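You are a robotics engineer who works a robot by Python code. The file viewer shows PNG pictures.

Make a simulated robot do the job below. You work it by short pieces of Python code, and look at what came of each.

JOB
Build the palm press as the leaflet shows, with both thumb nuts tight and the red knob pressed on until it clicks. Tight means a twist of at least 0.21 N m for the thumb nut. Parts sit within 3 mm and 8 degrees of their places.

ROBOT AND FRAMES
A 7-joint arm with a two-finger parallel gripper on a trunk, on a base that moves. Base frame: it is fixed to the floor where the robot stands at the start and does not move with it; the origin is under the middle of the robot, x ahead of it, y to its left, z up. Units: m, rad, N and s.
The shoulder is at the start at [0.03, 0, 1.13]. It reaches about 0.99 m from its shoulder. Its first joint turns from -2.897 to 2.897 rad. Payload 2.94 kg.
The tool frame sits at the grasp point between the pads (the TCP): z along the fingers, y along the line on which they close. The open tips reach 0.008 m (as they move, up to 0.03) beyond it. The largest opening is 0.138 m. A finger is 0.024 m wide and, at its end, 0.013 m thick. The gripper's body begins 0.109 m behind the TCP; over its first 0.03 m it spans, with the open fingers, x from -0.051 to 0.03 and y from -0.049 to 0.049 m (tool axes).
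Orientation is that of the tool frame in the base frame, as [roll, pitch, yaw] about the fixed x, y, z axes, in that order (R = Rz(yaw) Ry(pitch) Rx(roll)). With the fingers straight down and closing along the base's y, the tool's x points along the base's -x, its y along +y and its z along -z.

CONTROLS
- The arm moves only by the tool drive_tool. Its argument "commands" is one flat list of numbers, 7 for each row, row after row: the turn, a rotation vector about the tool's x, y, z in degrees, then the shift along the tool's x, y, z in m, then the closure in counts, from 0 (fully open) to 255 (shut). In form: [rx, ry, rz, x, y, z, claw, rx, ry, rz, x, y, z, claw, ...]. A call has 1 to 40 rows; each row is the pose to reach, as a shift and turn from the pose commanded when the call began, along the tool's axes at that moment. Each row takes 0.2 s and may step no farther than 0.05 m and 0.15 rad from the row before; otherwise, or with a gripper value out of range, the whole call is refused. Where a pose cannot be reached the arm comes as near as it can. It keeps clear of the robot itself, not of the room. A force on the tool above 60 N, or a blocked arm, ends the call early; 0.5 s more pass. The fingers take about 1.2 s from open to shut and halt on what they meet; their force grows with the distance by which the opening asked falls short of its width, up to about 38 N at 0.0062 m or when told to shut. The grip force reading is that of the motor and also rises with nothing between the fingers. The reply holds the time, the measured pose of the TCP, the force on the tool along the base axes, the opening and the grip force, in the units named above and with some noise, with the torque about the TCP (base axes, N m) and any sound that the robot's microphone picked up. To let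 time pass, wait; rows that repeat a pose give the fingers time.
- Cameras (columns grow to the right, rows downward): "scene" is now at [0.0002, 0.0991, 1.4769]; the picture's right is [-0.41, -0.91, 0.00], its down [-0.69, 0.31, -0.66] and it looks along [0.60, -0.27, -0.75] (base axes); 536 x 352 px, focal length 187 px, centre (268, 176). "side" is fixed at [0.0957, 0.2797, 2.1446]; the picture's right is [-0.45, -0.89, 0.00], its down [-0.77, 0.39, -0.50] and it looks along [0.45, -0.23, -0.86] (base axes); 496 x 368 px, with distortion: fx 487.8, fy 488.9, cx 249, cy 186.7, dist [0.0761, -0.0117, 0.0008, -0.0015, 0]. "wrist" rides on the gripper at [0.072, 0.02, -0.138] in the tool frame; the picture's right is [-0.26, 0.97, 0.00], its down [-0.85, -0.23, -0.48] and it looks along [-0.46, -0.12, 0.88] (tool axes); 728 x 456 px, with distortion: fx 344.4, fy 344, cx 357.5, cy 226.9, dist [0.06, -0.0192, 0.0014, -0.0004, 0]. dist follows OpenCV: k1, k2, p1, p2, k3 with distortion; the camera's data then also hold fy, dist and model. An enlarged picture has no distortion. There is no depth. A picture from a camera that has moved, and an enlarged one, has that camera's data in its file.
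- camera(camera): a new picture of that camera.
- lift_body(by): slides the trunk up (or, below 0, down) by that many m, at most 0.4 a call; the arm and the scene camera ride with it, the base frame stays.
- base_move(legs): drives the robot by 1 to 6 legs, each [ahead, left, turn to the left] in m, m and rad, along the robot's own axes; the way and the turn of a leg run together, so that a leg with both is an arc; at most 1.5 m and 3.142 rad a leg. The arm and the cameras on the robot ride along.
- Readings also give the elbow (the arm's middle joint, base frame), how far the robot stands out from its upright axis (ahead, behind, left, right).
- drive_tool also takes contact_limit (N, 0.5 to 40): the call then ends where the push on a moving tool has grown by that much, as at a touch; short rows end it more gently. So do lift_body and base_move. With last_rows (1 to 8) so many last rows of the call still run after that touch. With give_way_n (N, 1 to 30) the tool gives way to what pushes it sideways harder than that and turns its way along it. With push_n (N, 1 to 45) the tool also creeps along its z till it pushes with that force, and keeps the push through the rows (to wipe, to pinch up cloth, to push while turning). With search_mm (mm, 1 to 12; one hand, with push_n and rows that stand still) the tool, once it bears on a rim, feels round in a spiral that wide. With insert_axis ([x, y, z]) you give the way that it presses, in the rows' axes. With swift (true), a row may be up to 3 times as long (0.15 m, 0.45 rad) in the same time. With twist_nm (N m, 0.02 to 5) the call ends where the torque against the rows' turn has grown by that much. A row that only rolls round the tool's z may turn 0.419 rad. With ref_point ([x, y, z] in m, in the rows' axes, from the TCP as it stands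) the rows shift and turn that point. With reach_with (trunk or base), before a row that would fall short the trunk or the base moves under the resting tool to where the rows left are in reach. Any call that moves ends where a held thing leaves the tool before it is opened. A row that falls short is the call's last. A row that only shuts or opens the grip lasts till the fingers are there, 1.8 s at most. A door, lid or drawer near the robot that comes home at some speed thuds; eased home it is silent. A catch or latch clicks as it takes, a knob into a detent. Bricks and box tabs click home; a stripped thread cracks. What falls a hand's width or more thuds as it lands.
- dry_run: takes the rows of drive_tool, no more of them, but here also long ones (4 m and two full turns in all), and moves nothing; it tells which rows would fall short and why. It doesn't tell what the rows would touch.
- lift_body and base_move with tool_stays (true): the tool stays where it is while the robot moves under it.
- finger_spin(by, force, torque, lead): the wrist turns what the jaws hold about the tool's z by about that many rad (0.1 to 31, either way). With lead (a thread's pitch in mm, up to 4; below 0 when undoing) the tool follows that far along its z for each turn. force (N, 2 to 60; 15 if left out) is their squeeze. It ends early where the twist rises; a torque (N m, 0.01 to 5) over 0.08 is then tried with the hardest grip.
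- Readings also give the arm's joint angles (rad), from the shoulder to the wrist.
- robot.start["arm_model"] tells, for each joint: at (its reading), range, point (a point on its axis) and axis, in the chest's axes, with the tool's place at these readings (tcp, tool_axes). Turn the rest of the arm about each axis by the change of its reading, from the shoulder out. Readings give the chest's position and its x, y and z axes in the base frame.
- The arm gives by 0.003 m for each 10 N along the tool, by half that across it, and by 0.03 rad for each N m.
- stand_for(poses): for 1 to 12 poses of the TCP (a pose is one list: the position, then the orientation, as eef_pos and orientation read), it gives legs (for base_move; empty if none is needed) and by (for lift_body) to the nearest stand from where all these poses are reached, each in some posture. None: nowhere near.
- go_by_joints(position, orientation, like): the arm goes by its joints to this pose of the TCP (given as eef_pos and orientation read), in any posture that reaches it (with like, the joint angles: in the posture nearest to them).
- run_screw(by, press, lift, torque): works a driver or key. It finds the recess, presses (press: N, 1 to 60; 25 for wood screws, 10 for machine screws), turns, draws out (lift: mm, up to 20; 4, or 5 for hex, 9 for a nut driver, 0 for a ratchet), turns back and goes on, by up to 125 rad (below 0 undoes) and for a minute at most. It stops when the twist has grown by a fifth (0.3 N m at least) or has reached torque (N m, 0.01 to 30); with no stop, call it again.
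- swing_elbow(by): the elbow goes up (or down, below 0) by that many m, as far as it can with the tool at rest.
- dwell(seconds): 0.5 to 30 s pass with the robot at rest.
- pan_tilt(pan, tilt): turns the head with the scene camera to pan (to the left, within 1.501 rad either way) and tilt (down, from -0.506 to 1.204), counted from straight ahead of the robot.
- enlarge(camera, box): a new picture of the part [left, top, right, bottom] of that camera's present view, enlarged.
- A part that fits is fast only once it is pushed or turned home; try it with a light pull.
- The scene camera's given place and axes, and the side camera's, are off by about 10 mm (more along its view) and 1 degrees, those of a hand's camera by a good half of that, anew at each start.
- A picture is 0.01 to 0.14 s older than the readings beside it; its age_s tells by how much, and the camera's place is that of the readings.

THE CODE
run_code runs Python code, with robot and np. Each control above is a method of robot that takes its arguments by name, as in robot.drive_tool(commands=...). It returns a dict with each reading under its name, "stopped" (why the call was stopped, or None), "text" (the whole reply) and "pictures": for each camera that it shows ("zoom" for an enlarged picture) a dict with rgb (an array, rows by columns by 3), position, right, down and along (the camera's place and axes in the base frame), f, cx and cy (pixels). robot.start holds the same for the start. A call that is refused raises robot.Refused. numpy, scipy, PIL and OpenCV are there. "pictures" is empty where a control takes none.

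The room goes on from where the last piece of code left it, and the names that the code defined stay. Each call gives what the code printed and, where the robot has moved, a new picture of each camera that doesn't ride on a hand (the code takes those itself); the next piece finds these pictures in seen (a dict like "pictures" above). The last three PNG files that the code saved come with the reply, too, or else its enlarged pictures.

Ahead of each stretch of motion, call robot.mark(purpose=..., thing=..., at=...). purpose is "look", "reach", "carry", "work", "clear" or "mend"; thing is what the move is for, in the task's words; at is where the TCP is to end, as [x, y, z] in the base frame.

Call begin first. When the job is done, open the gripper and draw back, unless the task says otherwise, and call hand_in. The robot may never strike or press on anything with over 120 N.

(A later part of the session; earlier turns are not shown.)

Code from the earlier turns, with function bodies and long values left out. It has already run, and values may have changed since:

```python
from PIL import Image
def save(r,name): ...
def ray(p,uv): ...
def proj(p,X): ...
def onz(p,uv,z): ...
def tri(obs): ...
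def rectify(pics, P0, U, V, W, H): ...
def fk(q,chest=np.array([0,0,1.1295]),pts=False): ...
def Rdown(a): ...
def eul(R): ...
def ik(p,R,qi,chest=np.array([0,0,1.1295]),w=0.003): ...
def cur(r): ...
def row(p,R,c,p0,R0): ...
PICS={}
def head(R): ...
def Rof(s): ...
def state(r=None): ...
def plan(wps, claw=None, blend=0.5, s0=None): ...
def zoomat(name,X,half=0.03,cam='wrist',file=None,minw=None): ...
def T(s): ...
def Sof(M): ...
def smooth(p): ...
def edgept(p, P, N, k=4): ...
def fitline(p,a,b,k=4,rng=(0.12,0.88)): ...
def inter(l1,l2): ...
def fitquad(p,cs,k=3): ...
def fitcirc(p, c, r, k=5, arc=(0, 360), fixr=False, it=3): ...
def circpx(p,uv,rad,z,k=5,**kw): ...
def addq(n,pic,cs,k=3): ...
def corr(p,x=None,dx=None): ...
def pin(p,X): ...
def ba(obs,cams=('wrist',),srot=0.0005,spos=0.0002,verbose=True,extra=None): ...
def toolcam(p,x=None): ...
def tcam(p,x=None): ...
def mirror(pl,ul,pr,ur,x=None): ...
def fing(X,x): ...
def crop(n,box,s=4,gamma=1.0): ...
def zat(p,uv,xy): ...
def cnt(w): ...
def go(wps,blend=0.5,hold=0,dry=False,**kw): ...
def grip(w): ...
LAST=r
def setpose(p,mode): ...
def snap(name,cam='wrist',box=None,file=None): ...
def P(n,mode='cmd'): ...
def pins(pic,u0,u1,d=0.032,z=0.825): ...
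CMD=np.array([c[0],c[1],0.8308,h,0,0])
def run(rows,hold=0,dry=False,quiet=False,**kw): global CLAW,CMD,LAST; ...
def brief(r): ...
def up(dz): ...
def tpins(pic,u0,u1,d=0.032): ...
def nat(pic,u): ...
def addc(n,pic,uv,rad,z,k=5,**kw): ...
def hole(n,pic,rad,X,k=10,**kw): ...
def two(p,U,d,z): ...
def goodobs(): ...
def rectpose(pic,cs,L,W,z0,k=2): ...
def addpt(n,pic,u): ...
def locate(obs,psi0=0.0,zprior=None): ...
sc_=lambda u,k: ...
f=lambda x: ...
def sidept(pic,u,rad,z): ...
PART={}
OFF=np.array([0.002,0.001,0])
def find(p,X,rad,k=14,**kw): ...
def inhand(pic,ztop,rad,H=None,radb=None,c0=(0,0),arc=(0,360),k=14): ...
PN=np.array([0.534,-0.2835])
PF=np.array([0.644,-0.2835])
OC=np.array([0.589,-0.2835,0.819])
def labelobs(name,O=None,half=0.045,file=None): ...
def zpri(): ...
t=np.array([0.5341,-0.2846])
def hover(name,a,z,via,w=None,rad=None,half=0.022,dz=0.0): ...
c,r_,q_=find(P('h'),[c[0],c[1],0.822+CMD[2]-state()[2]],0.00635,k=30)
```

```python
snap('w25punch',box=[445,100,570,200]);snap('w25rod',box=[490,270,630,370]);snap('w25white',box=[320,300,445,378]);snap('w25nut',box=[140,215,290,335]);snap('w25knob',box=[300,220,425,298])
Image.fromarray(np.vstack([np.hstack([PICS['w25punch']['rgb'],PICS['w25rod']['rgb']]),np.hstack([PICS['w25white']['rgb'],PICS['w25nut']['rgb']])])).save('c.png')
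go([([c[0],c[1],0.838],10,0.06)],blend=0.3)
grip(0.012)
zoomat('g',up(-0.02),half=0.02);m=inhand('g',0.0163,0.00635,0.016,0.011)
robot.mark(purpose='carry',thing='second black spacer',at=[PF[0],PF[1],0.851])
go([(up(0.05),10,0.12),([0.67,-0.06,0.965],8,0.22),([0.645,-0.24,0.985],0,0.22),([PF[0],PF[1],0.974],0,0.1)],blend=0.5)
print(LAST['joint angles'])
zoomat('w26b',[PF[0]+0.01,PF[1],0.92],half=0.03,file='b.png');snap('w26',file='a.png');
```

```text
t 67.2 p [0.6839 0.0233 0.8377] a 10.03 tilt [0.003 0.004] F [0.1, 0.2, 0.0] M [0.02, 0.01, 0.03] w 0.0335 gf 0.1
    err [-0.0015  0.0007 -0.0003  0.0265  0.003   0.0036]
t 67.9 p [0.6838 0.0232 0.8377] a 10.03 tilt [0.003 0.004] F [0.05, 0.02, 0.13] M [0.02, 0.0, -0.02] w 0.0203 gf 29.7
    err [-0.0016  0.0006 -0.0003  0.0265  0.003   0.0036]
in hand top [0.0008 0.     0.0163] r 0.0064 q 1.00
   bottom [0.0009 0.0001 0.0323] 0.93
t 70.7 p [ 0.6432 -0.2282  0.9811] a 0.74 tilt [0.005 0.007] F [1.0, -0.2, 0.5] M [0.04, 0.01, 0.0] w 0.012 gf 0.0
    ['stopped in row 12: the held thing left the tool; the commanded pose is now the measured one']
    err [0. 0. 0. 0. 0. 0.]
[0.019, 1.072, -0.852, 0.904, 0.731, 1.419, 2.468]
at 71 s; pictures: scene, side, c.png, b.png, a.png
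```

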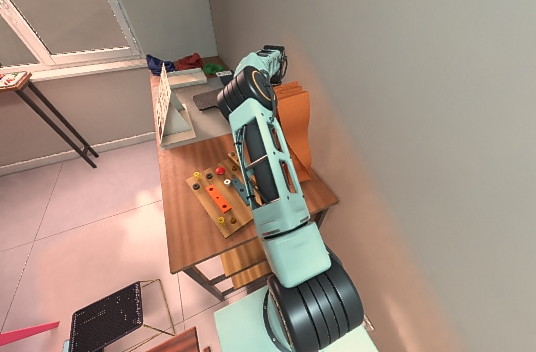

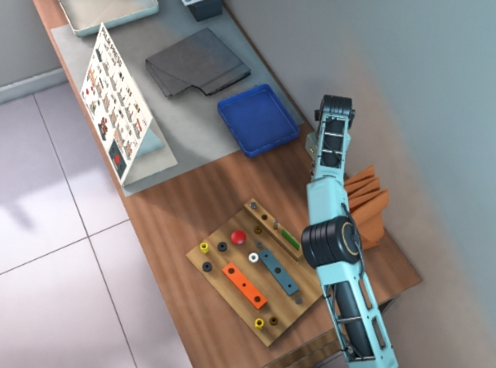

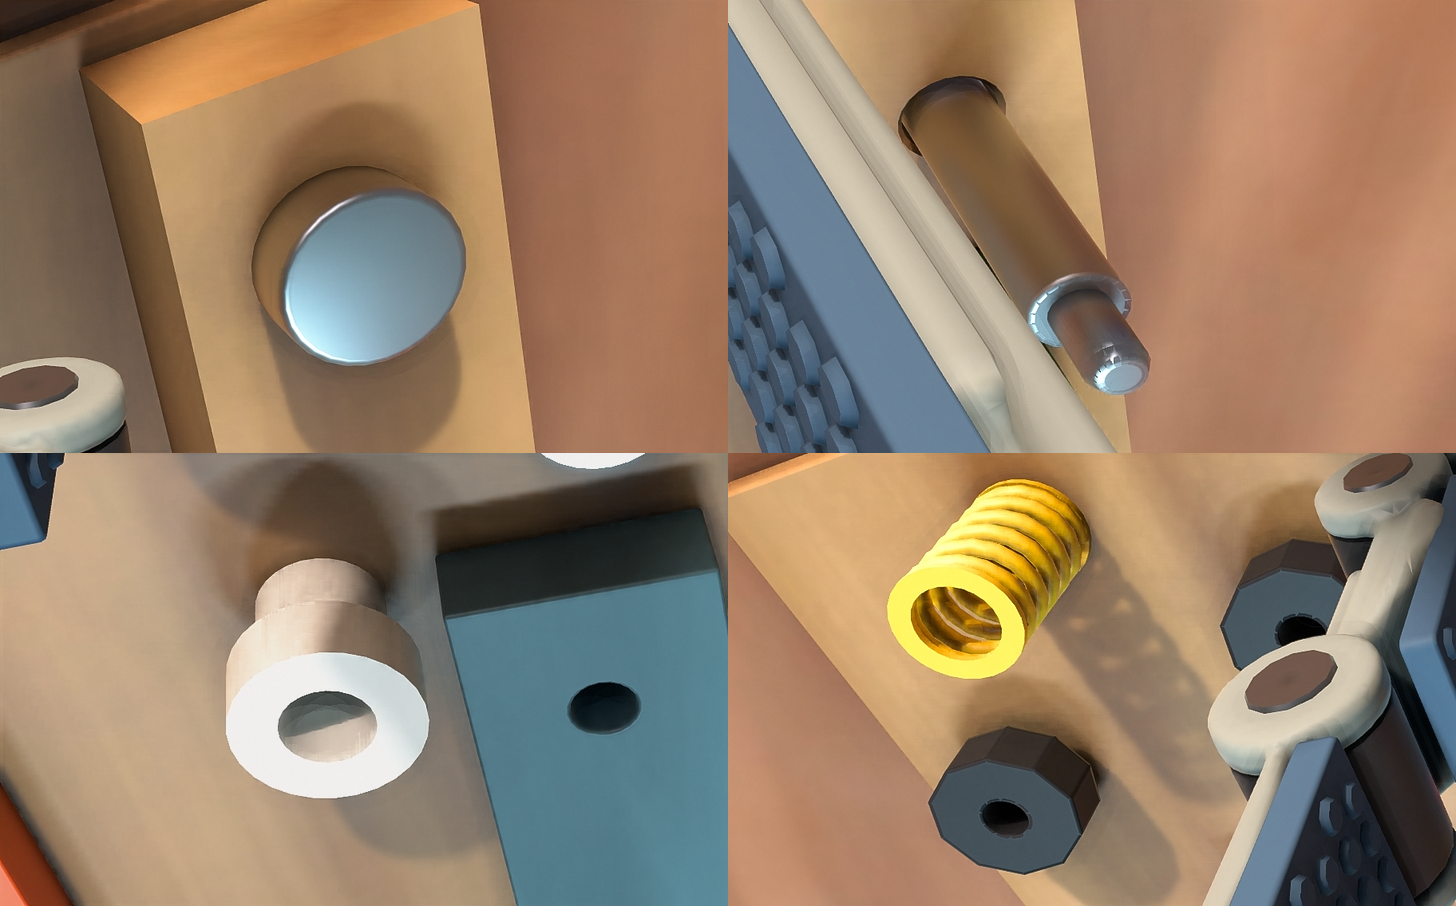

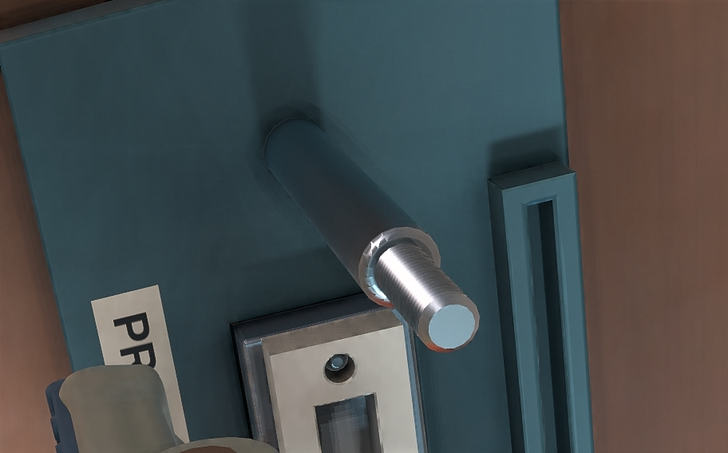

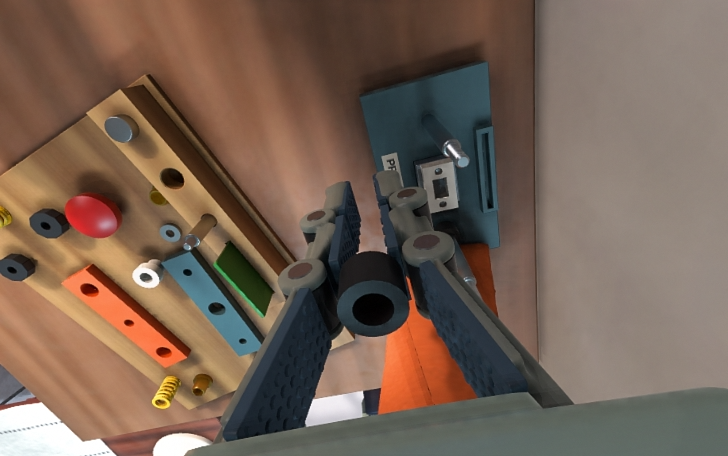

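```python
print(LAST['text'])
r=robot.dwell(seconds=0.5);LAST=r;brief(r)
snap('w27',file='a.png');snap('w27b',box=[270,160,470,350],file='b.png')
Image.fromarray(PICS['g']['rgb']).save('c.png')
```

```text
time_s: 70.7
eef_pos: [0.6432, -0.2282, 0.9811]
orientation: [-3.137, 0.007, 0.013]
wrist_force: [1.0, -0.2, 0.5]
moment: [0.04, 0.01, 0.0]
grip_width: 0.012
finger_force: 0.0
joint angles: [0.019, 1.072, -0.852, 0.904, 0.731, 1.419, 2.468]
elbow: [0.357, -0.0305, 1.2826]
joints allow a turn about the tool's z of: [0.524, -5.934]
trunk travel left (down, up): [-0.351, 0.103]
robot x, y, heading: [-0.0038, 0.0022, 0.001]
stands out: [0.743, 0.283, 0.283, 0.283]
chest position: [0.001, -0.0017, 1.1311]
chest axes: [[1.0, 0.0, 0.0], [0.0, 1.0, 0.0009], [0.0, -0.0009, 1.0]]
head pan, tilt: [-0.421, 0.855]
stopped in row 12: the held thing left the tool; the commanded pose is now the measured one
t 71.5 p [ 0.6455 -0.227   0.9814] a 0.69 tilt [0.003 0.005] F [-0.09, -0.24, -0.04] M [0.0, 0.0, -0.06] w 0.012 gf 0.1
at 71 s; pictures: scene, side, a.png, b.png, c.png
```

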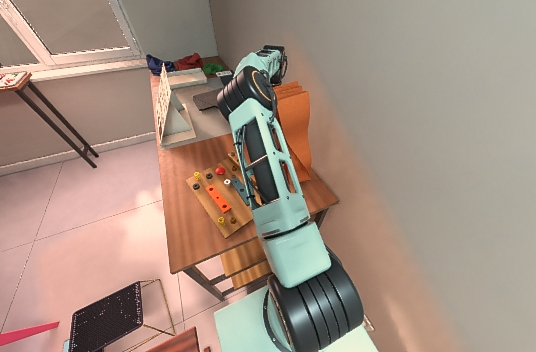

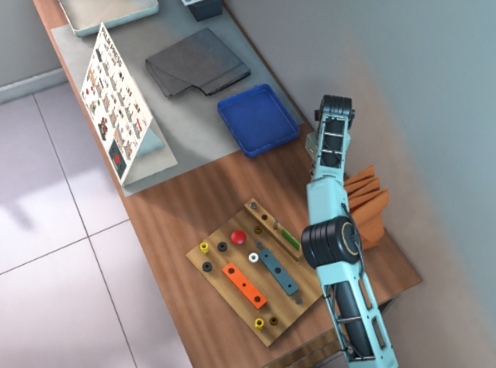

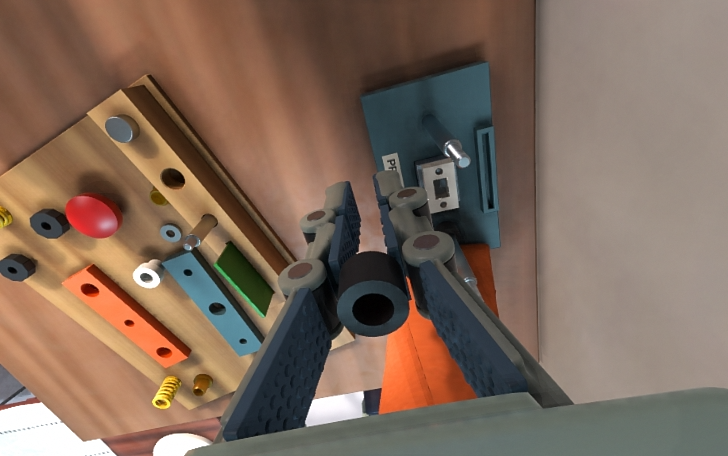

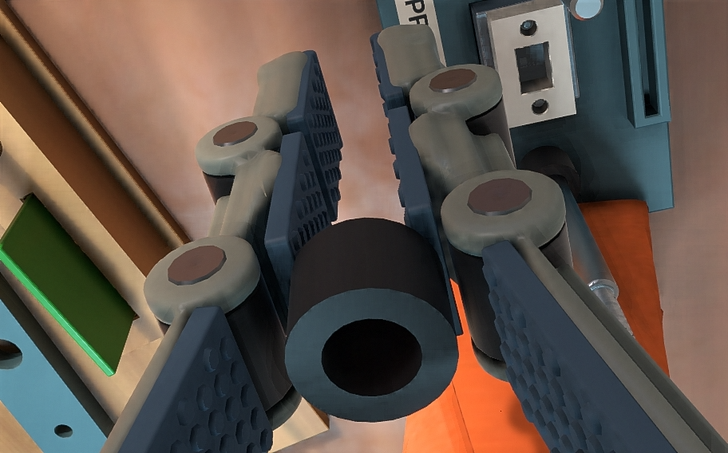

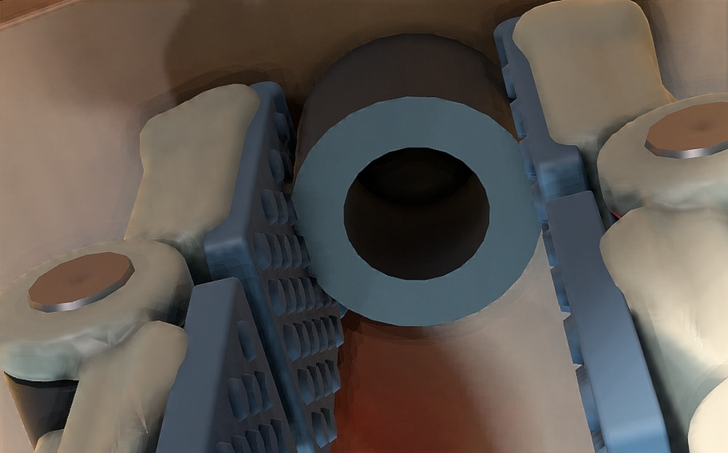

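```python
t_=tcam(PICS['w27b'])
for z in (-0.045,-0.05,-0.055):
    c1,r1_,q1=fitcirc(t_,onz(t_,(372,356),z),0.00635*(z+0.138)/0.088,6);c2,r2_,q2=fitcirc(t_,c1,r1_*11/6.35,6)
    cb=fitcirc(t_,c1+[0,0,0.016],0.011,12,arc=(-55,55),fixr=True)
    print(z,c1,round(r1_,5),q1,c2,round(r2_,5),q2,'bottom',cb[0],cb[2])
print('middle pad top corners',mirror(PICS['w27b'],(272,250),PICS['w27b'],(415,218)))
zoomat('w27c',[PF[0],PF[1],0.90],half=0.035,file='a.png')
p=P('w27c');pf=fitcirc(p,onz(p,proj(P('w26b'),onz(P('w26b'),(451,327),0.931))[0]*0+proj(p,onz(P('w26b'),(451,327),0.931))[0],0.931),0.003,10);print(pf)
print(CMD,state())
```

```text
-0.045 [-0.0124 -0.0022 -0.045 ] 0.00759 1.0 [-0.0124 -0.0022 -0.045 ] 0.0131 0.9583333333333334 bottom [-0.0107  0.0015 -0.029 ] 0.2361111111111111
-0.05 [-0.0081 -0.0013 -0.05  ] 0.00719 1.0 [-0.0081 -0.0014 -0.05  ] 0.01241 0.9583333333333334 bottom [-0.0054 -0.0008 -0.034 ] 0.5694444444444444
-0.055 [-0.0038 -0.0005 -0.055 ] 0.0068 1.0 [-0.0037 -0.0005 -0.055 ] 0.01173 0.9583333333333334 bottom [-0.0023 -0.0002 -0.039 ] 0.5833333333333334
middle pad top corners (array([ 0.013 ,  0.0097, -0.0494]), np.float64(3.436299363900553e-05))
(array([ 0.6411, -0.2853,  0.931 ]), np.float64(0.0029749987151169418), np.float64(0.9444444444444444))
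[ 0.6432 -0.2282  0.9811  0.7439  0.0045  0.0071] [ 0.6455 -0.227   0.9814  0.6872  0.0025  0.005 ]
at 71 s; pictures: a.png
```

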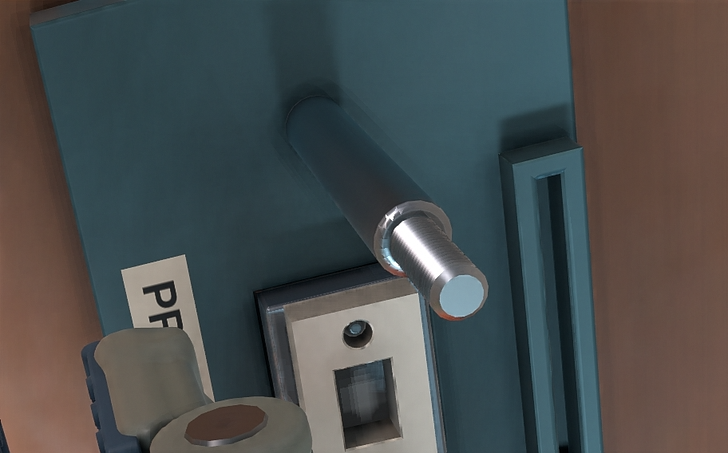

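```python
robot.mark(purpose='mend',thing='second black spacer',at=[0.6405,-0.2853,0.875])
go([([0.6405,-0.2853,0.975],0,0.05),([0.6405,-0.2853,0.966],0,0.04)],blend=0.6)
zoomat('w28',[0.641,-0.2853,0.925],half=0.016,file='a.png');snap('w28b',box=[270,160,470,350],file='b.png')
p=P('w28');zp=0.931+CMD[2]-state()[2]
pf=find(p,[0.641,-0.2853,zp],0.003,k=30);print(pf)
print('shoulder',fitcirc(p,[pf[0][0],pf[0][1],zp-0.0255],0.006,6,arc=(-110,110)))
t_=tcam(PICS['w28b']);print(find(t_,[0.0009,0.0003,-0.0605],0.00635))
```

```text
t 73.7 p [ 0.6434 -0.2862  0.967 ] a 0.17 tilt [ 0.001 -0.002] F [-0.1, 0.0, -0.7] M [-0.01, 0.02, 0.02] w 0.012 gf 0.0
    err [ 0.0029 -0.0009  0.001   0.1719  0.0006 -0.002 ]
(array([ 0.6411, -0.2839,  0.93  ]), np.float64(0.0029764094360018394), np.float64(1.0))
shoulder (array([ 0.642 , -0.2841,  0.9045]), np.float64(0.005898007975675458), np.float64(0.9027777777777778))
(array([ 0.001 ,  0.0004, -0.0605]), np.float64(0.006362040020319085), np.float64(1.0))
at 74 s; pictures: scene, side, a.png, b.png
```

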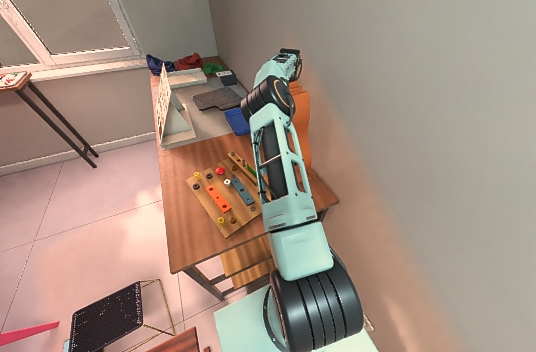

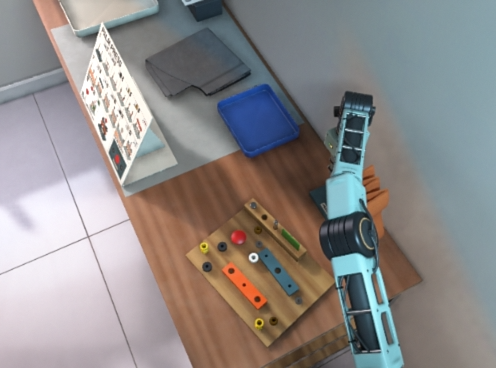

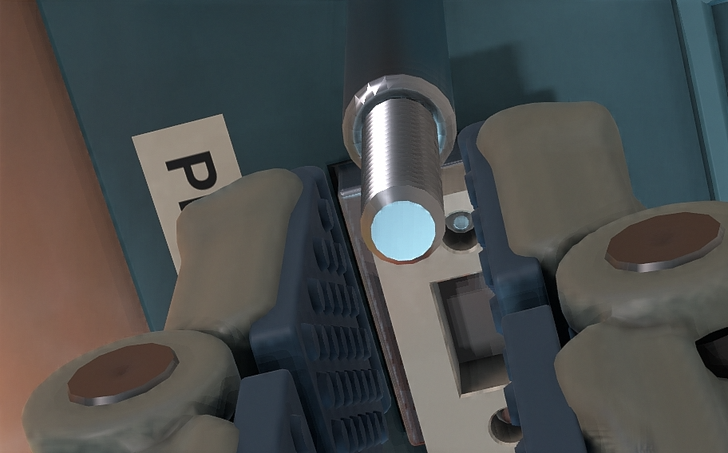

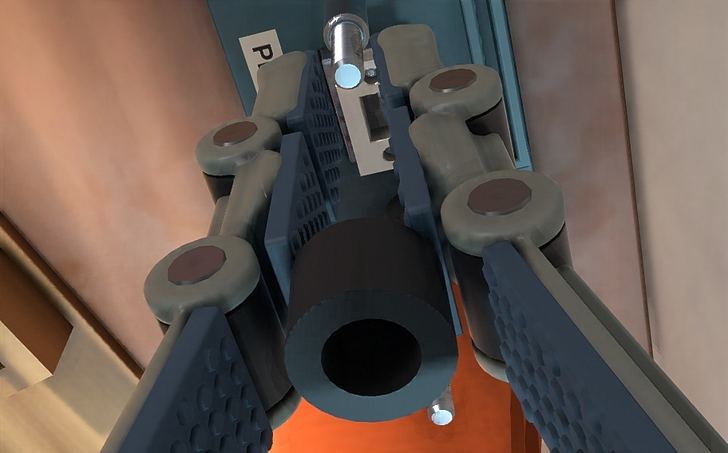

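```python
t=np.array([0.6408,-0.2840])
go([([t[0],t[1],0.960],0,0.025),([t[0],t[1],0.890],0,0.025)],blend=0.1,contact_limit=8)
snap('w29b',box=[270,160,470,400],file='b.png');
```

```text
t 77.4 p [ 0.6433 -0.2835  0.89  ] a 0.17 tilt [0.001 0.   ] F [-0.4, -1.1, 0.3] M [-0.08, -0.03, 0.0] w 0.012 gf 1.3
    err [0.0025 0.0005 0.     0.1719 0.0006 0.    ]
at 77 s; pictures: scene, side, b.png
```

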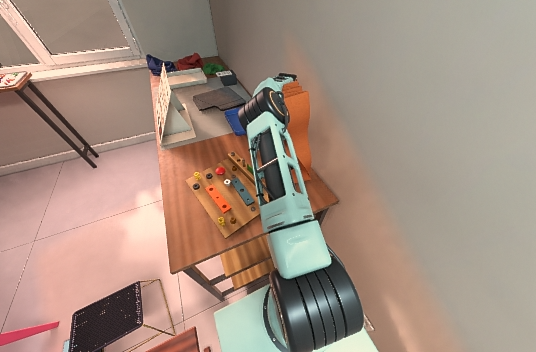

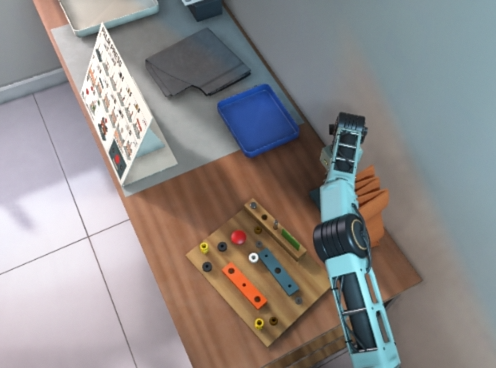

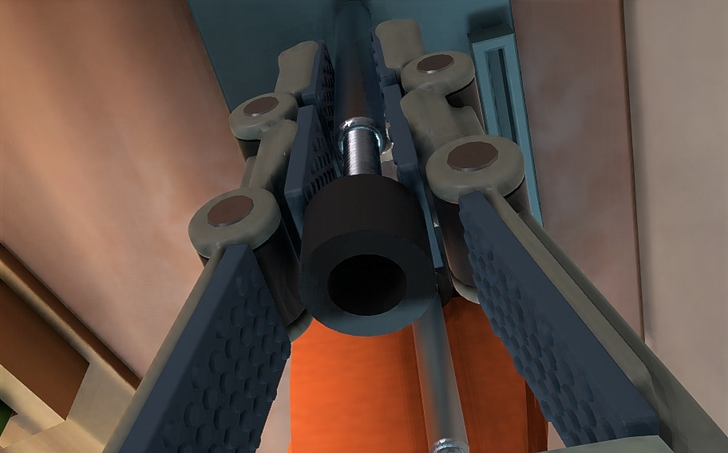

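```python
go([([t[0],t[1],0.853],0,0.025)],blend=0.1,contact_limit=8)
snap('w30',box=[250,140,490,456],file='a.png')
```

```text
t 79.5 p [ 0.6423 -0.2848  0.8546] a 0.17 tilt [-0.002 -0.002] F [-0.1, -2.1, 1.1] M [-0.15, 0.04, 0.01] w 0.012 gf 0.5
    err [ 0.0015 -0.0008  0.0016  0.1718 -0.0016 -0.002 ]
at 80 s; pictures: scene, side, a.png
```

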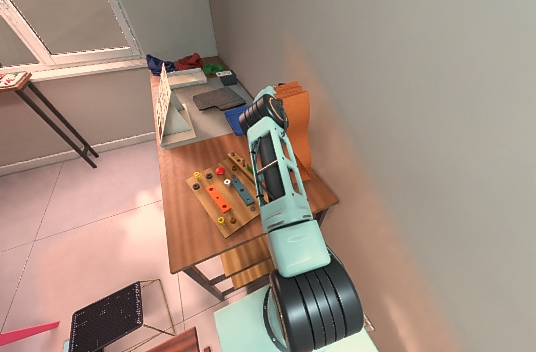

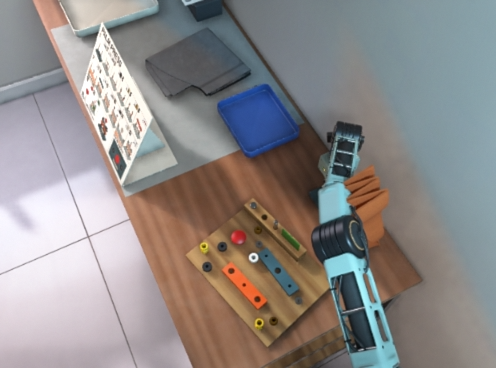

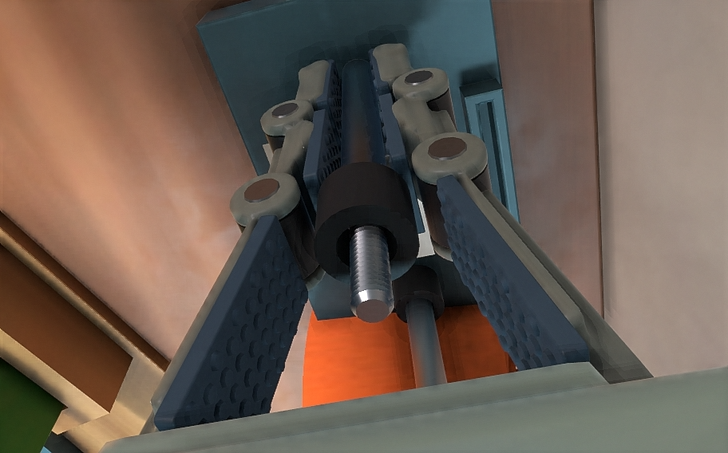

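```python
run([(CMD.copy(),cnt(0.0185)),(CMD.copy(),cnt(0.0185))])
snap('w31',box=[250,140,490,456],file='a.png')
run([(CMD.copy(),cnt(0.034))])
snap('w32',box=[250,140,490,456],file='b.png');zoomat('w32b',up(-0.025),half=0.02)
Image.fromarray(crop('w32b',[0,0,728,453],1,0.6)).save('c.png')
```

```text
t 80.7 p [ 0.6426 -0.2832  0.8533] a 0.17 tilt [-0.002 -0.   ] F [0.06, -0.6, 0.04] M [0.02, 0.0, 0.01] w 0.018 gf 0.7
    err [ 0.0018  0.0008  0.0003  0.1719 -0.0016 -0.    ]
t 81.2 p [ 0.6427 -0.2831  0.8533] a 0.17 tilt [0.001 0.   ] F [-0.04, 0.15, 0.23] M [0.0, 0.01, 0.01] w 0.0341 gf 0.1
    err [0.0019 0.0009 0.0003 0.1719 0.0006 0.    ]
at 81 s; pictures: scene, side, a.png, b.png, c.png
```

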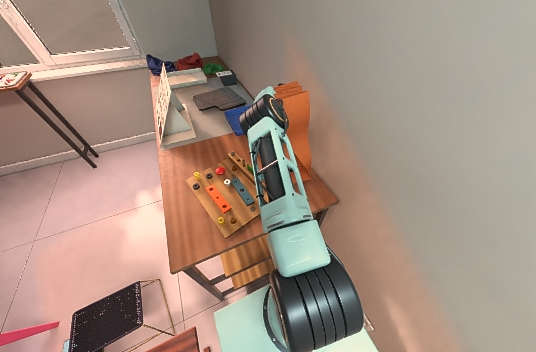

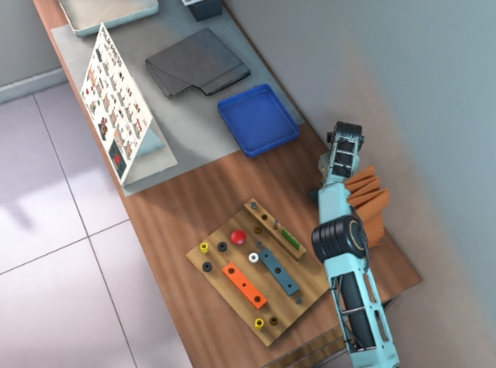

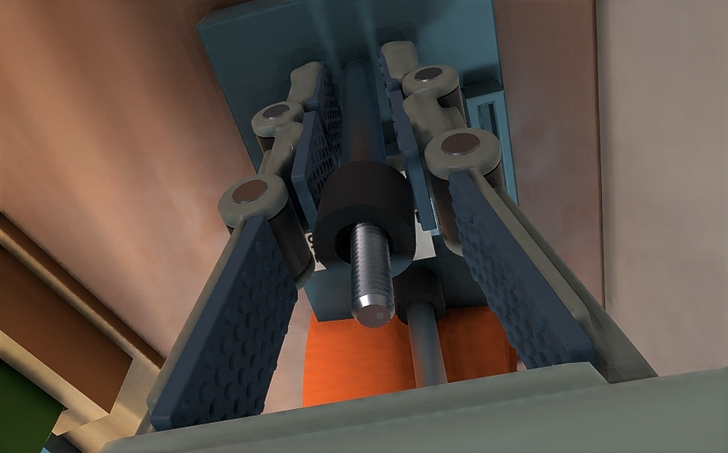

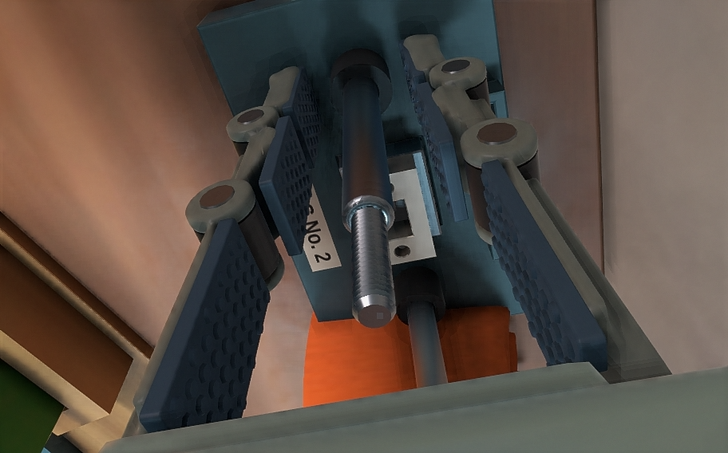

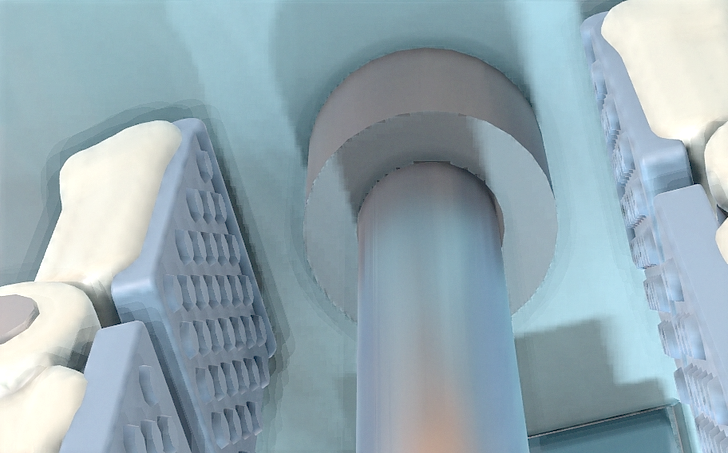

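```python
CMD[0]+=0.0028
robot.mark(purpose='reach',thing='yellow spring',at=[0.387,0.098,0.851])
c=PART['spr1']+OFF
c=hover('spr1',45,0.884,[(up(0.13),0,0.18),([0.58,-0.17,0.975],10,0.24),([c[0]+0.02,c[1]-0.025,0.925],45,0.24)],half=0.025,dz=0.008)
snap('w33',file='a.png')
dz=CMD[2]-state()[2]
p=P('h');c,r_,q_=find(p,[c[0],c[1],0.836+dz],0.0072,k=30);print(c,r_,q_,fitcirc(p,c,0.0108,3))
for z in (0.806,0.804,0.802):print(z,fitcirc(p,[c[0],c[1],z+dz],0.0108,4,arc=(0,90),fixr=True))
```

```text
t 85.2 p [0.3858 0.0988 0.8843] a 45.03 tilt [-0.001 -0.004] F [-0.1, -0.7, -0.6] M [0.01, 0.03, 0.0] w 0.0341 gf 0.1
    err [-0.0008  0.001   0.0003  0.0343 -0.0011 -0.004 ]
[0.3865 0.0964 0.8357] 0.007201691694333896 0.9166666666666666 (array([0.3865, 0.0964, 0.8357]), np.float64(0.010851028222128457), np.float64(0.9444444444444444))
0.806 (array([0.3866, 0.0966, 0.8057]), 0.0108, np.float64(1.0))
0.804 (array([0.3861, 0.0963, 0.8037]), 0.0108, np.float64(1.0))
0.802 (array([0.3857, 0.0959, 0.8017]), 0.0108, np.float64(1.0))
at 85 s; pictures: scene, side, b.png, a.png
```

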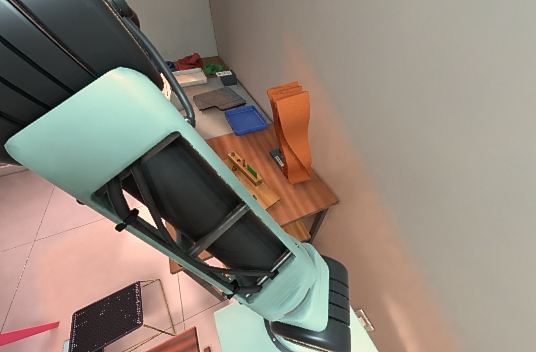

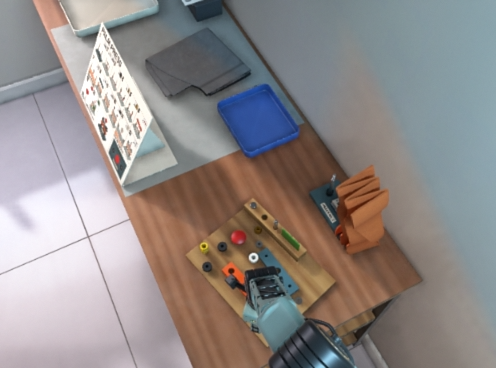

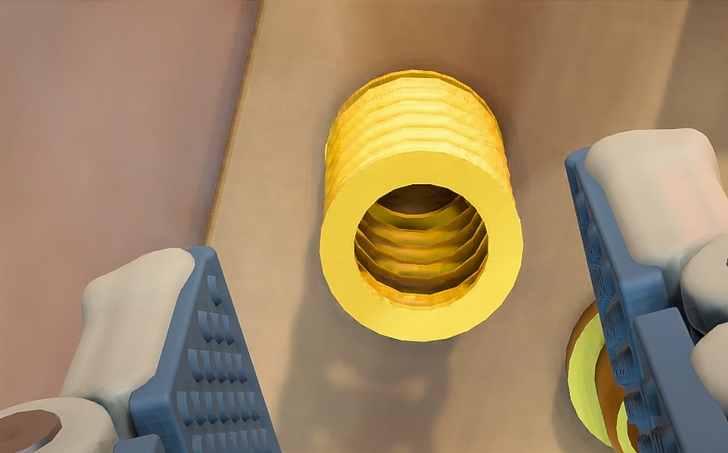

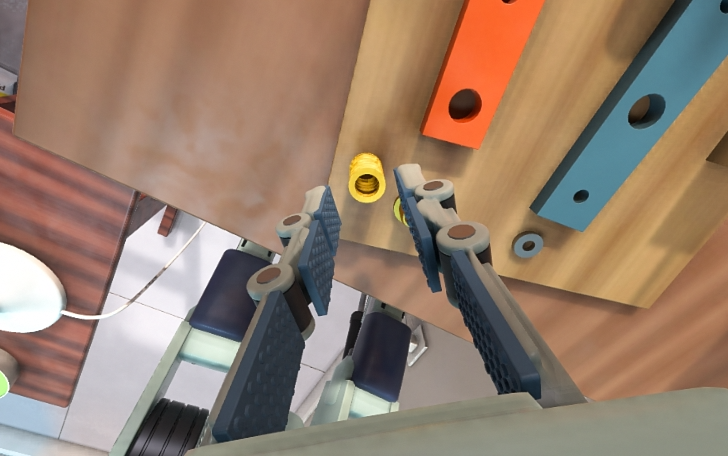

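```python
p=P('w33')
for z in (0.6,0.75):print([onz(p,u,z).round(2) for u in [(135,190),(70,405),(0,135),(15,290)]])
print(LAST['elbow'],LAST['stands out'],LAST['joint angles'])
go([([c[0],c[1],0.851],45,0.06)],blend=0.3)
grip(0.018)
zoomat('g',up(-0.022),half=0.022,file='a.png');m=inhand('g',0.015,0.0072,0.030,0.0108)
```

```text
[array([0.16, 0.3 , 0.6 ]), array([-0.32,  0.29,  0.6 ]), array([0.15, 0.45, 0.6 ]), array([-0.09,  0.41,  0.6 ])]
[array([0.26, 0.24, 0.75]), array([-0.05,  0.24,  0.75]), array([0.25, 0.34, 0.75]), array([0.1 , 0.31, 0.75])]
[0.1705, 0.1429, 1.4313] [0.473, 0.283, 0.283, 0.283] [-0.906, 0.517, -0.726, 2.248, 0.63, 0.583, 2.059]
t 86.7 p [0.3845 0.0956 0.8505] a 45.03 tilt [-0.001 -0.004] F [0.1, -0.3, -1.1] M [-0.01, -0.04, 0.0] w 0.0341 gf 0.1
    err [-0.002  -0.0008 -0.0005  0.0343 -0.0011 -0.004 ]
t 87.3 p [0.3845 0.0955 0.8504] a 45.03 tilt [-0.001 -0.004] F [0.03, -0.08, -0.2] M [0.0, 0.01, -0.01] w 0.0216 gf 18.3
    err [-0.002  -0.0009 -0.0006  0.0343 -0.0011 -0.004 ]
in hand top [-0.0001  0.      0.015 ] r 0.0072 q 0.83
   bottom [ 0.0001 -0.0001  0.045 ] 1.0
at 87 s; pictures: scene, side, a.png
```

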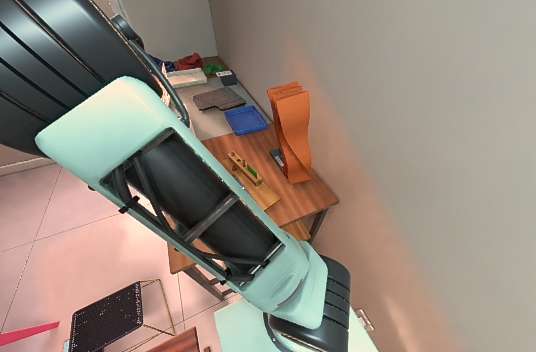

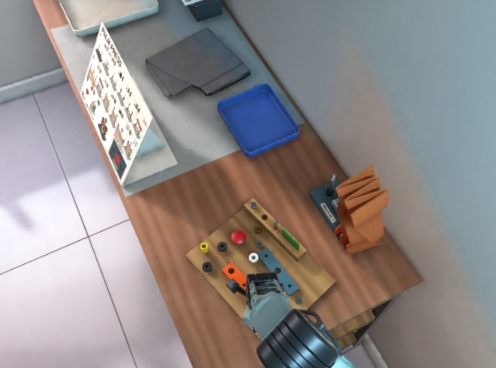

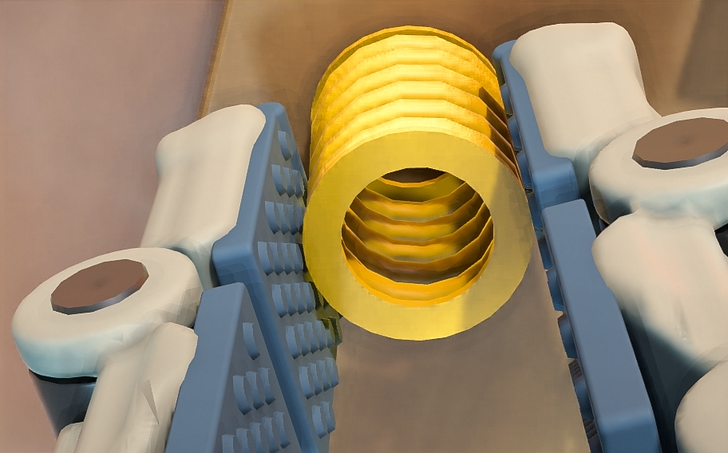

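```python
HS=0.085
def seepost(sign,ztop,rad,H,radb,hs=HS):
    ob=labelobs('L') if sign<0 else None
    X=OC+[sign*0.055,0,0]
    if ob:
        O=locate(ob,zprior=zpri());X=O[:3]+[sign*0.055,0,0]
    else: X[2]=zpri()
    zoomat('S',X+[0.002,0,0.09],half=0.02,file='a.png')
    s=find(P('S'),X+[0,0,hs],0.006,k=6 if ob else 25,arc=(-100,100));print('post by label',X,'shoulder',s)
    zoomat('g',up(-ztop-0.006),half=0.022,file='b.png');m=inhand('g',ztop,rad,H,radb)
    return X,s[0],m
robot.mark(purpose='carry',thing='yellow spring',at=[PN[0],PN[1],0.88])
go([(up(0.05),45,0.12),([0.44,-0.04,0.975],28,0.2),([0.52,-0.24,0.995],0,0.2),([PN[0],PN[1],0.985],0,0.1)],blend=0.6)
X,s,m=seepost(-1,0.015,0.0072,0.030,0.0108)
```

```text
t 91.2 p [ 0.5336 -0.2832  0.9854] a 0.11 tilt [ 0.001 -0.003] F [0.9, 0.0, -0.3] M [0.01, 0.01, 0.01] w 0.0216 gf 17.9
    err [-0.0004  0.0003  0.0004  0.1146  0.0006 -0.003 ]
press at [ 0.5887 -0.2844  0.8184] psi -0.02 res [ 0.2  0.1 -0.  -0.  -0.1 -0.1 -0.1  0.1 -0.1 -0.2]
post by label [ 0.5337 -0.2844  0.8184] shoulder (array([ 0.5337, -0.2842,  0.9034]), np.float64(0.005963827785624413), np.float64(0.9583333333333334))
in hand top [-0.0001  0.      0.015 ] r 0.0072 q 0.89
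   bottom [-0.0003 -0.0002  0.045 ] 0.88
at 91 s; pictures: scene, side, a.png, b.png
```

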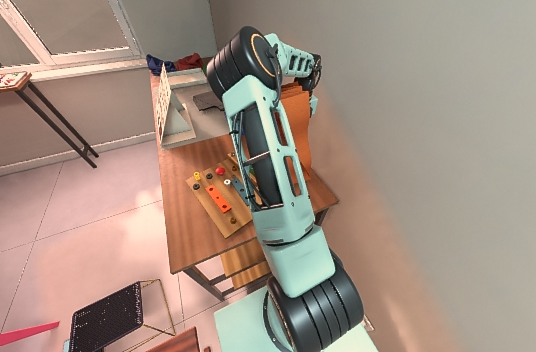

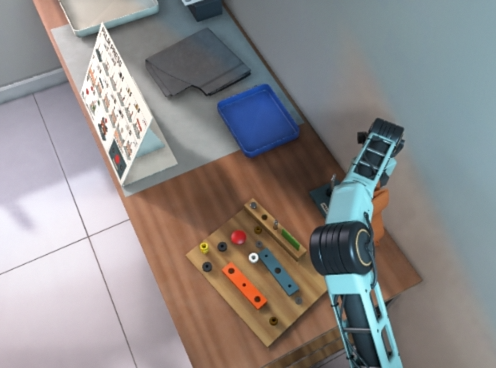

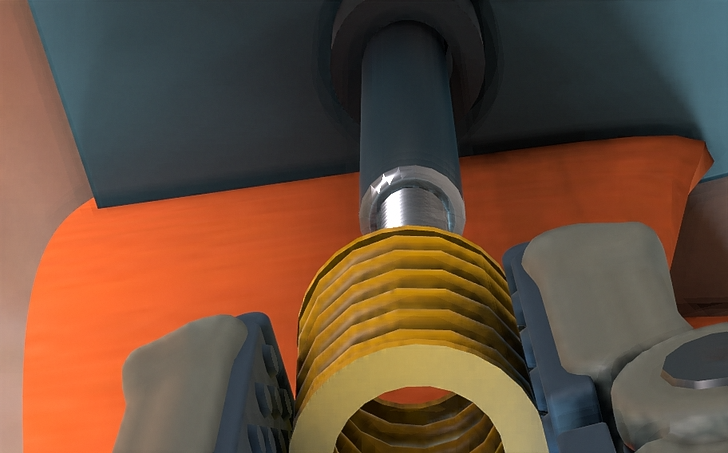

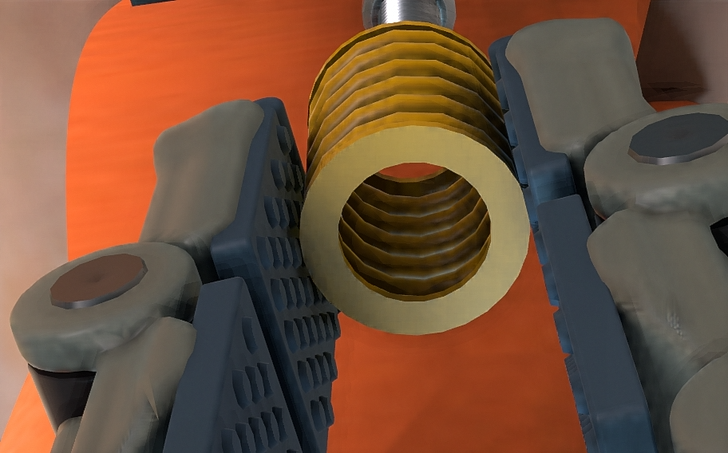

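```python
def slide(t,zend,lim=6,a=0):
    r=go([([t[0],t[1],CMD[2]-0.005],a,0.025),([t[0],t[1],zend],a,0.025)],blend=0.1,contact_limit=lim);return state()[2]
z=slide([0.5339,-0.2842],0.874)
zoomat('w34',up(-0.03),half=0.028,file='a.png')
if abs(z-0.879)<0.003:
    robot.mark(purpose='clear',thing='yellow spring',at=list(up(0.1)))
    grip(0.034)
    c=PART['spr2']+OFF
    robot.mark(purpose='reach',thing='second yellow spring',at=[c[0],c[1],0.851])
    c=hover('spr2',55,0.884,[(up(0.105),0,0.18),([0.58,-0.14,0.985],15,0.24),([c[0]-0.008,c[1]-0.025,0.93],55,0.24)],half=0.025,dz=0.008)
    snap('w35',file='c.png')
    dz=CMD[2]-state()[2]
    p=P('h');c,r_,q_=find(p,[c[0],c[1],0.836+dz],0.0072,k=30);print(c,r_,q_,fitcirc(p,c,0.0108,3))
```

```text
t 96.6 p [ 0.5323 -0.2834  0.8786] a 0.11 tilt [ 0.001 -0.003] F [0.1, -1.1, 0.4] M [-0.03, -0.01, -0.03] w 0.0216 gf 17.1
    ["stopped in row 23: the force on the tool changed by as much as was asked; the commanded pose now lies on the row's line, as far along as the tool got"]
    err [-0.0016  0.0008  0.      0.1146  0.0006 -0.003 ]
t 97.2 p [ 0.5326 -0.2831  0.8769] a 0.11 tilt [ 0.001 -0.003] F [0.12, 0.03, 0.26] M [0.01, 0.03, 0.01] w 0.0338 gf 0.1
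    err [-0.0013  0.0011 -0.0017  0.1146  0.0006 -0.003 ]
t 101.1 p [0.6536 0.1397 0.8833] a 55.12 tilt [0.003 0.001] F [-0.4, 0.4, 0.9] M [0.05, 0.03, 0.0] w 0.0338 gf 0.0
    err [-0.0012  0.0009 -0.0007  0.1187  0.0031  0.001 ]
[0.6551 0.1394 0.8367] 0.0076616303812230575 0.5694444444444444 (array([0.6549, 0.1389, 0.8367]), np.float64(0.011106893085160321), np.float64(0.3333333333333333))
at 101 s; pictures: scene, side, a.png, b.png, c.png
```

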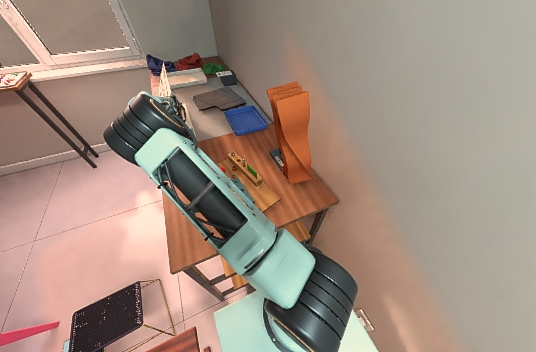

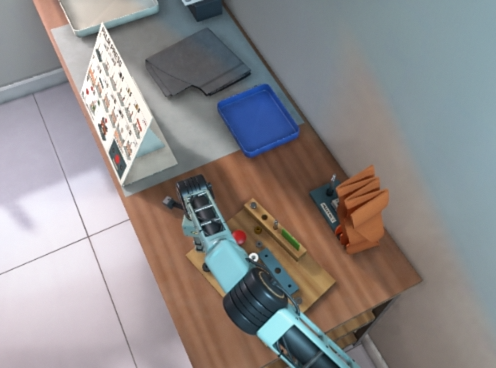

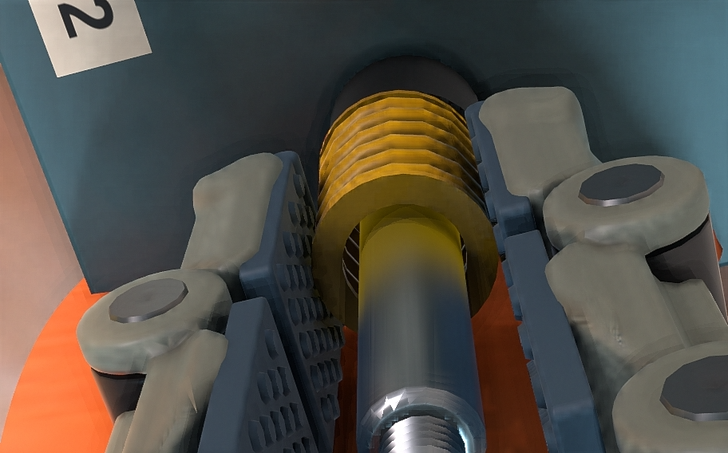

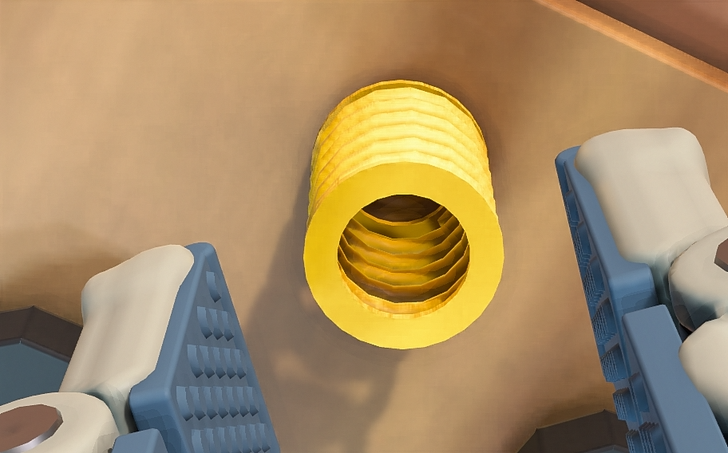

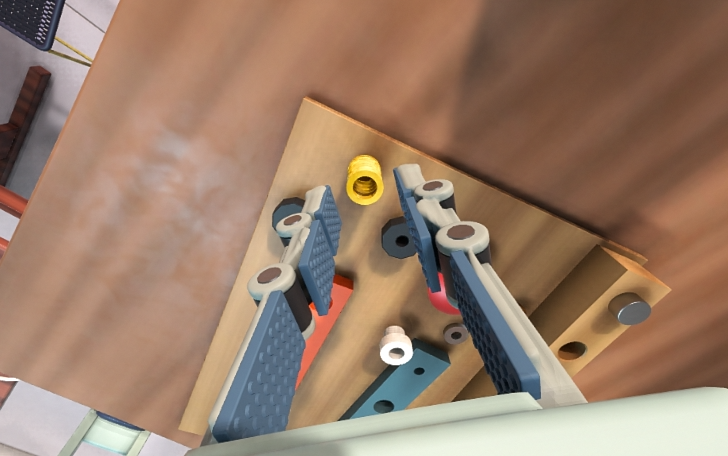

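```python
c,r_,q_=fitcirc(p,onz(p,(403,256),0.836+dz),0.0108,3);print(c,r_,q_,fitcirc(p,c,0.0072,3))
snap('w35white',box=[350,300,475,378]);snap('w35punch',box=[570,270,700,370]);snap('w35nut',box=[340,195,465,273])
go([([c[0],c[1],0.851+dz],55,0.06)],blend=0.3)
grip(0.018)
zoomat('g',up(-0.022),half=0.022);m=inhand('g',0.015,0.0072,0.030,0.0108,k=8)
if LAST['grip_width']>0.021:
    robot.mark(purpose='carry',thing='second yellow spring',at=[PF[0],PF[1],0.88])
    go([(up(0.05),55,0.12),([0.645,0.02,0.975],38,0.2),([0.635,-0.23,0.995],0,0.18),([PF[0],PF[1],0.985],0,0.1)],blend=0.6)
    if not LAST['stopped']:X,s,m=seepost(1,0.015,0.0072,0.030,0.0108)
```

```text
[0.6531 0.1379 0.8367] 0.010790622113264538 0.9722222222222222 (array([0.6533, 0.1381, 0.8367]), np.float64(0.006976725000798892), np.float64(0.7083333333333334))
t 102.5 p [0.6506 0.139  0.8501] a 55.12 tilt [0.003 0.001] F [-0.1, 0.0, -0.2] M [-0.02, 0.0, -0.03] w 0.0338 gf 0.2
    err [-0.0025  0.0011 -0.0016  0.1187  0.0031  0.001 ]
t 103.1 p [0.6506 0.1392 0.8501] a 55.12 tilt [0.003 0.001] F [-0.19, -0.27, 0.15] M [0.02, 0.03, -0.02] w 0.0199 gf 7.2
    err [-0.0025  0.0013 -0.0016  0.1187  0.0031  0.001 ]
in hand top [-0.0003 -0.0001  0.015 ] r 0.0072 q 0.81
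   bottom [-0.0001  0.      0.045 ] 0.99
at 103 s; pictures: scene, side, 311_zoom.png, 312_zoom.png, 316_zoom.png
```

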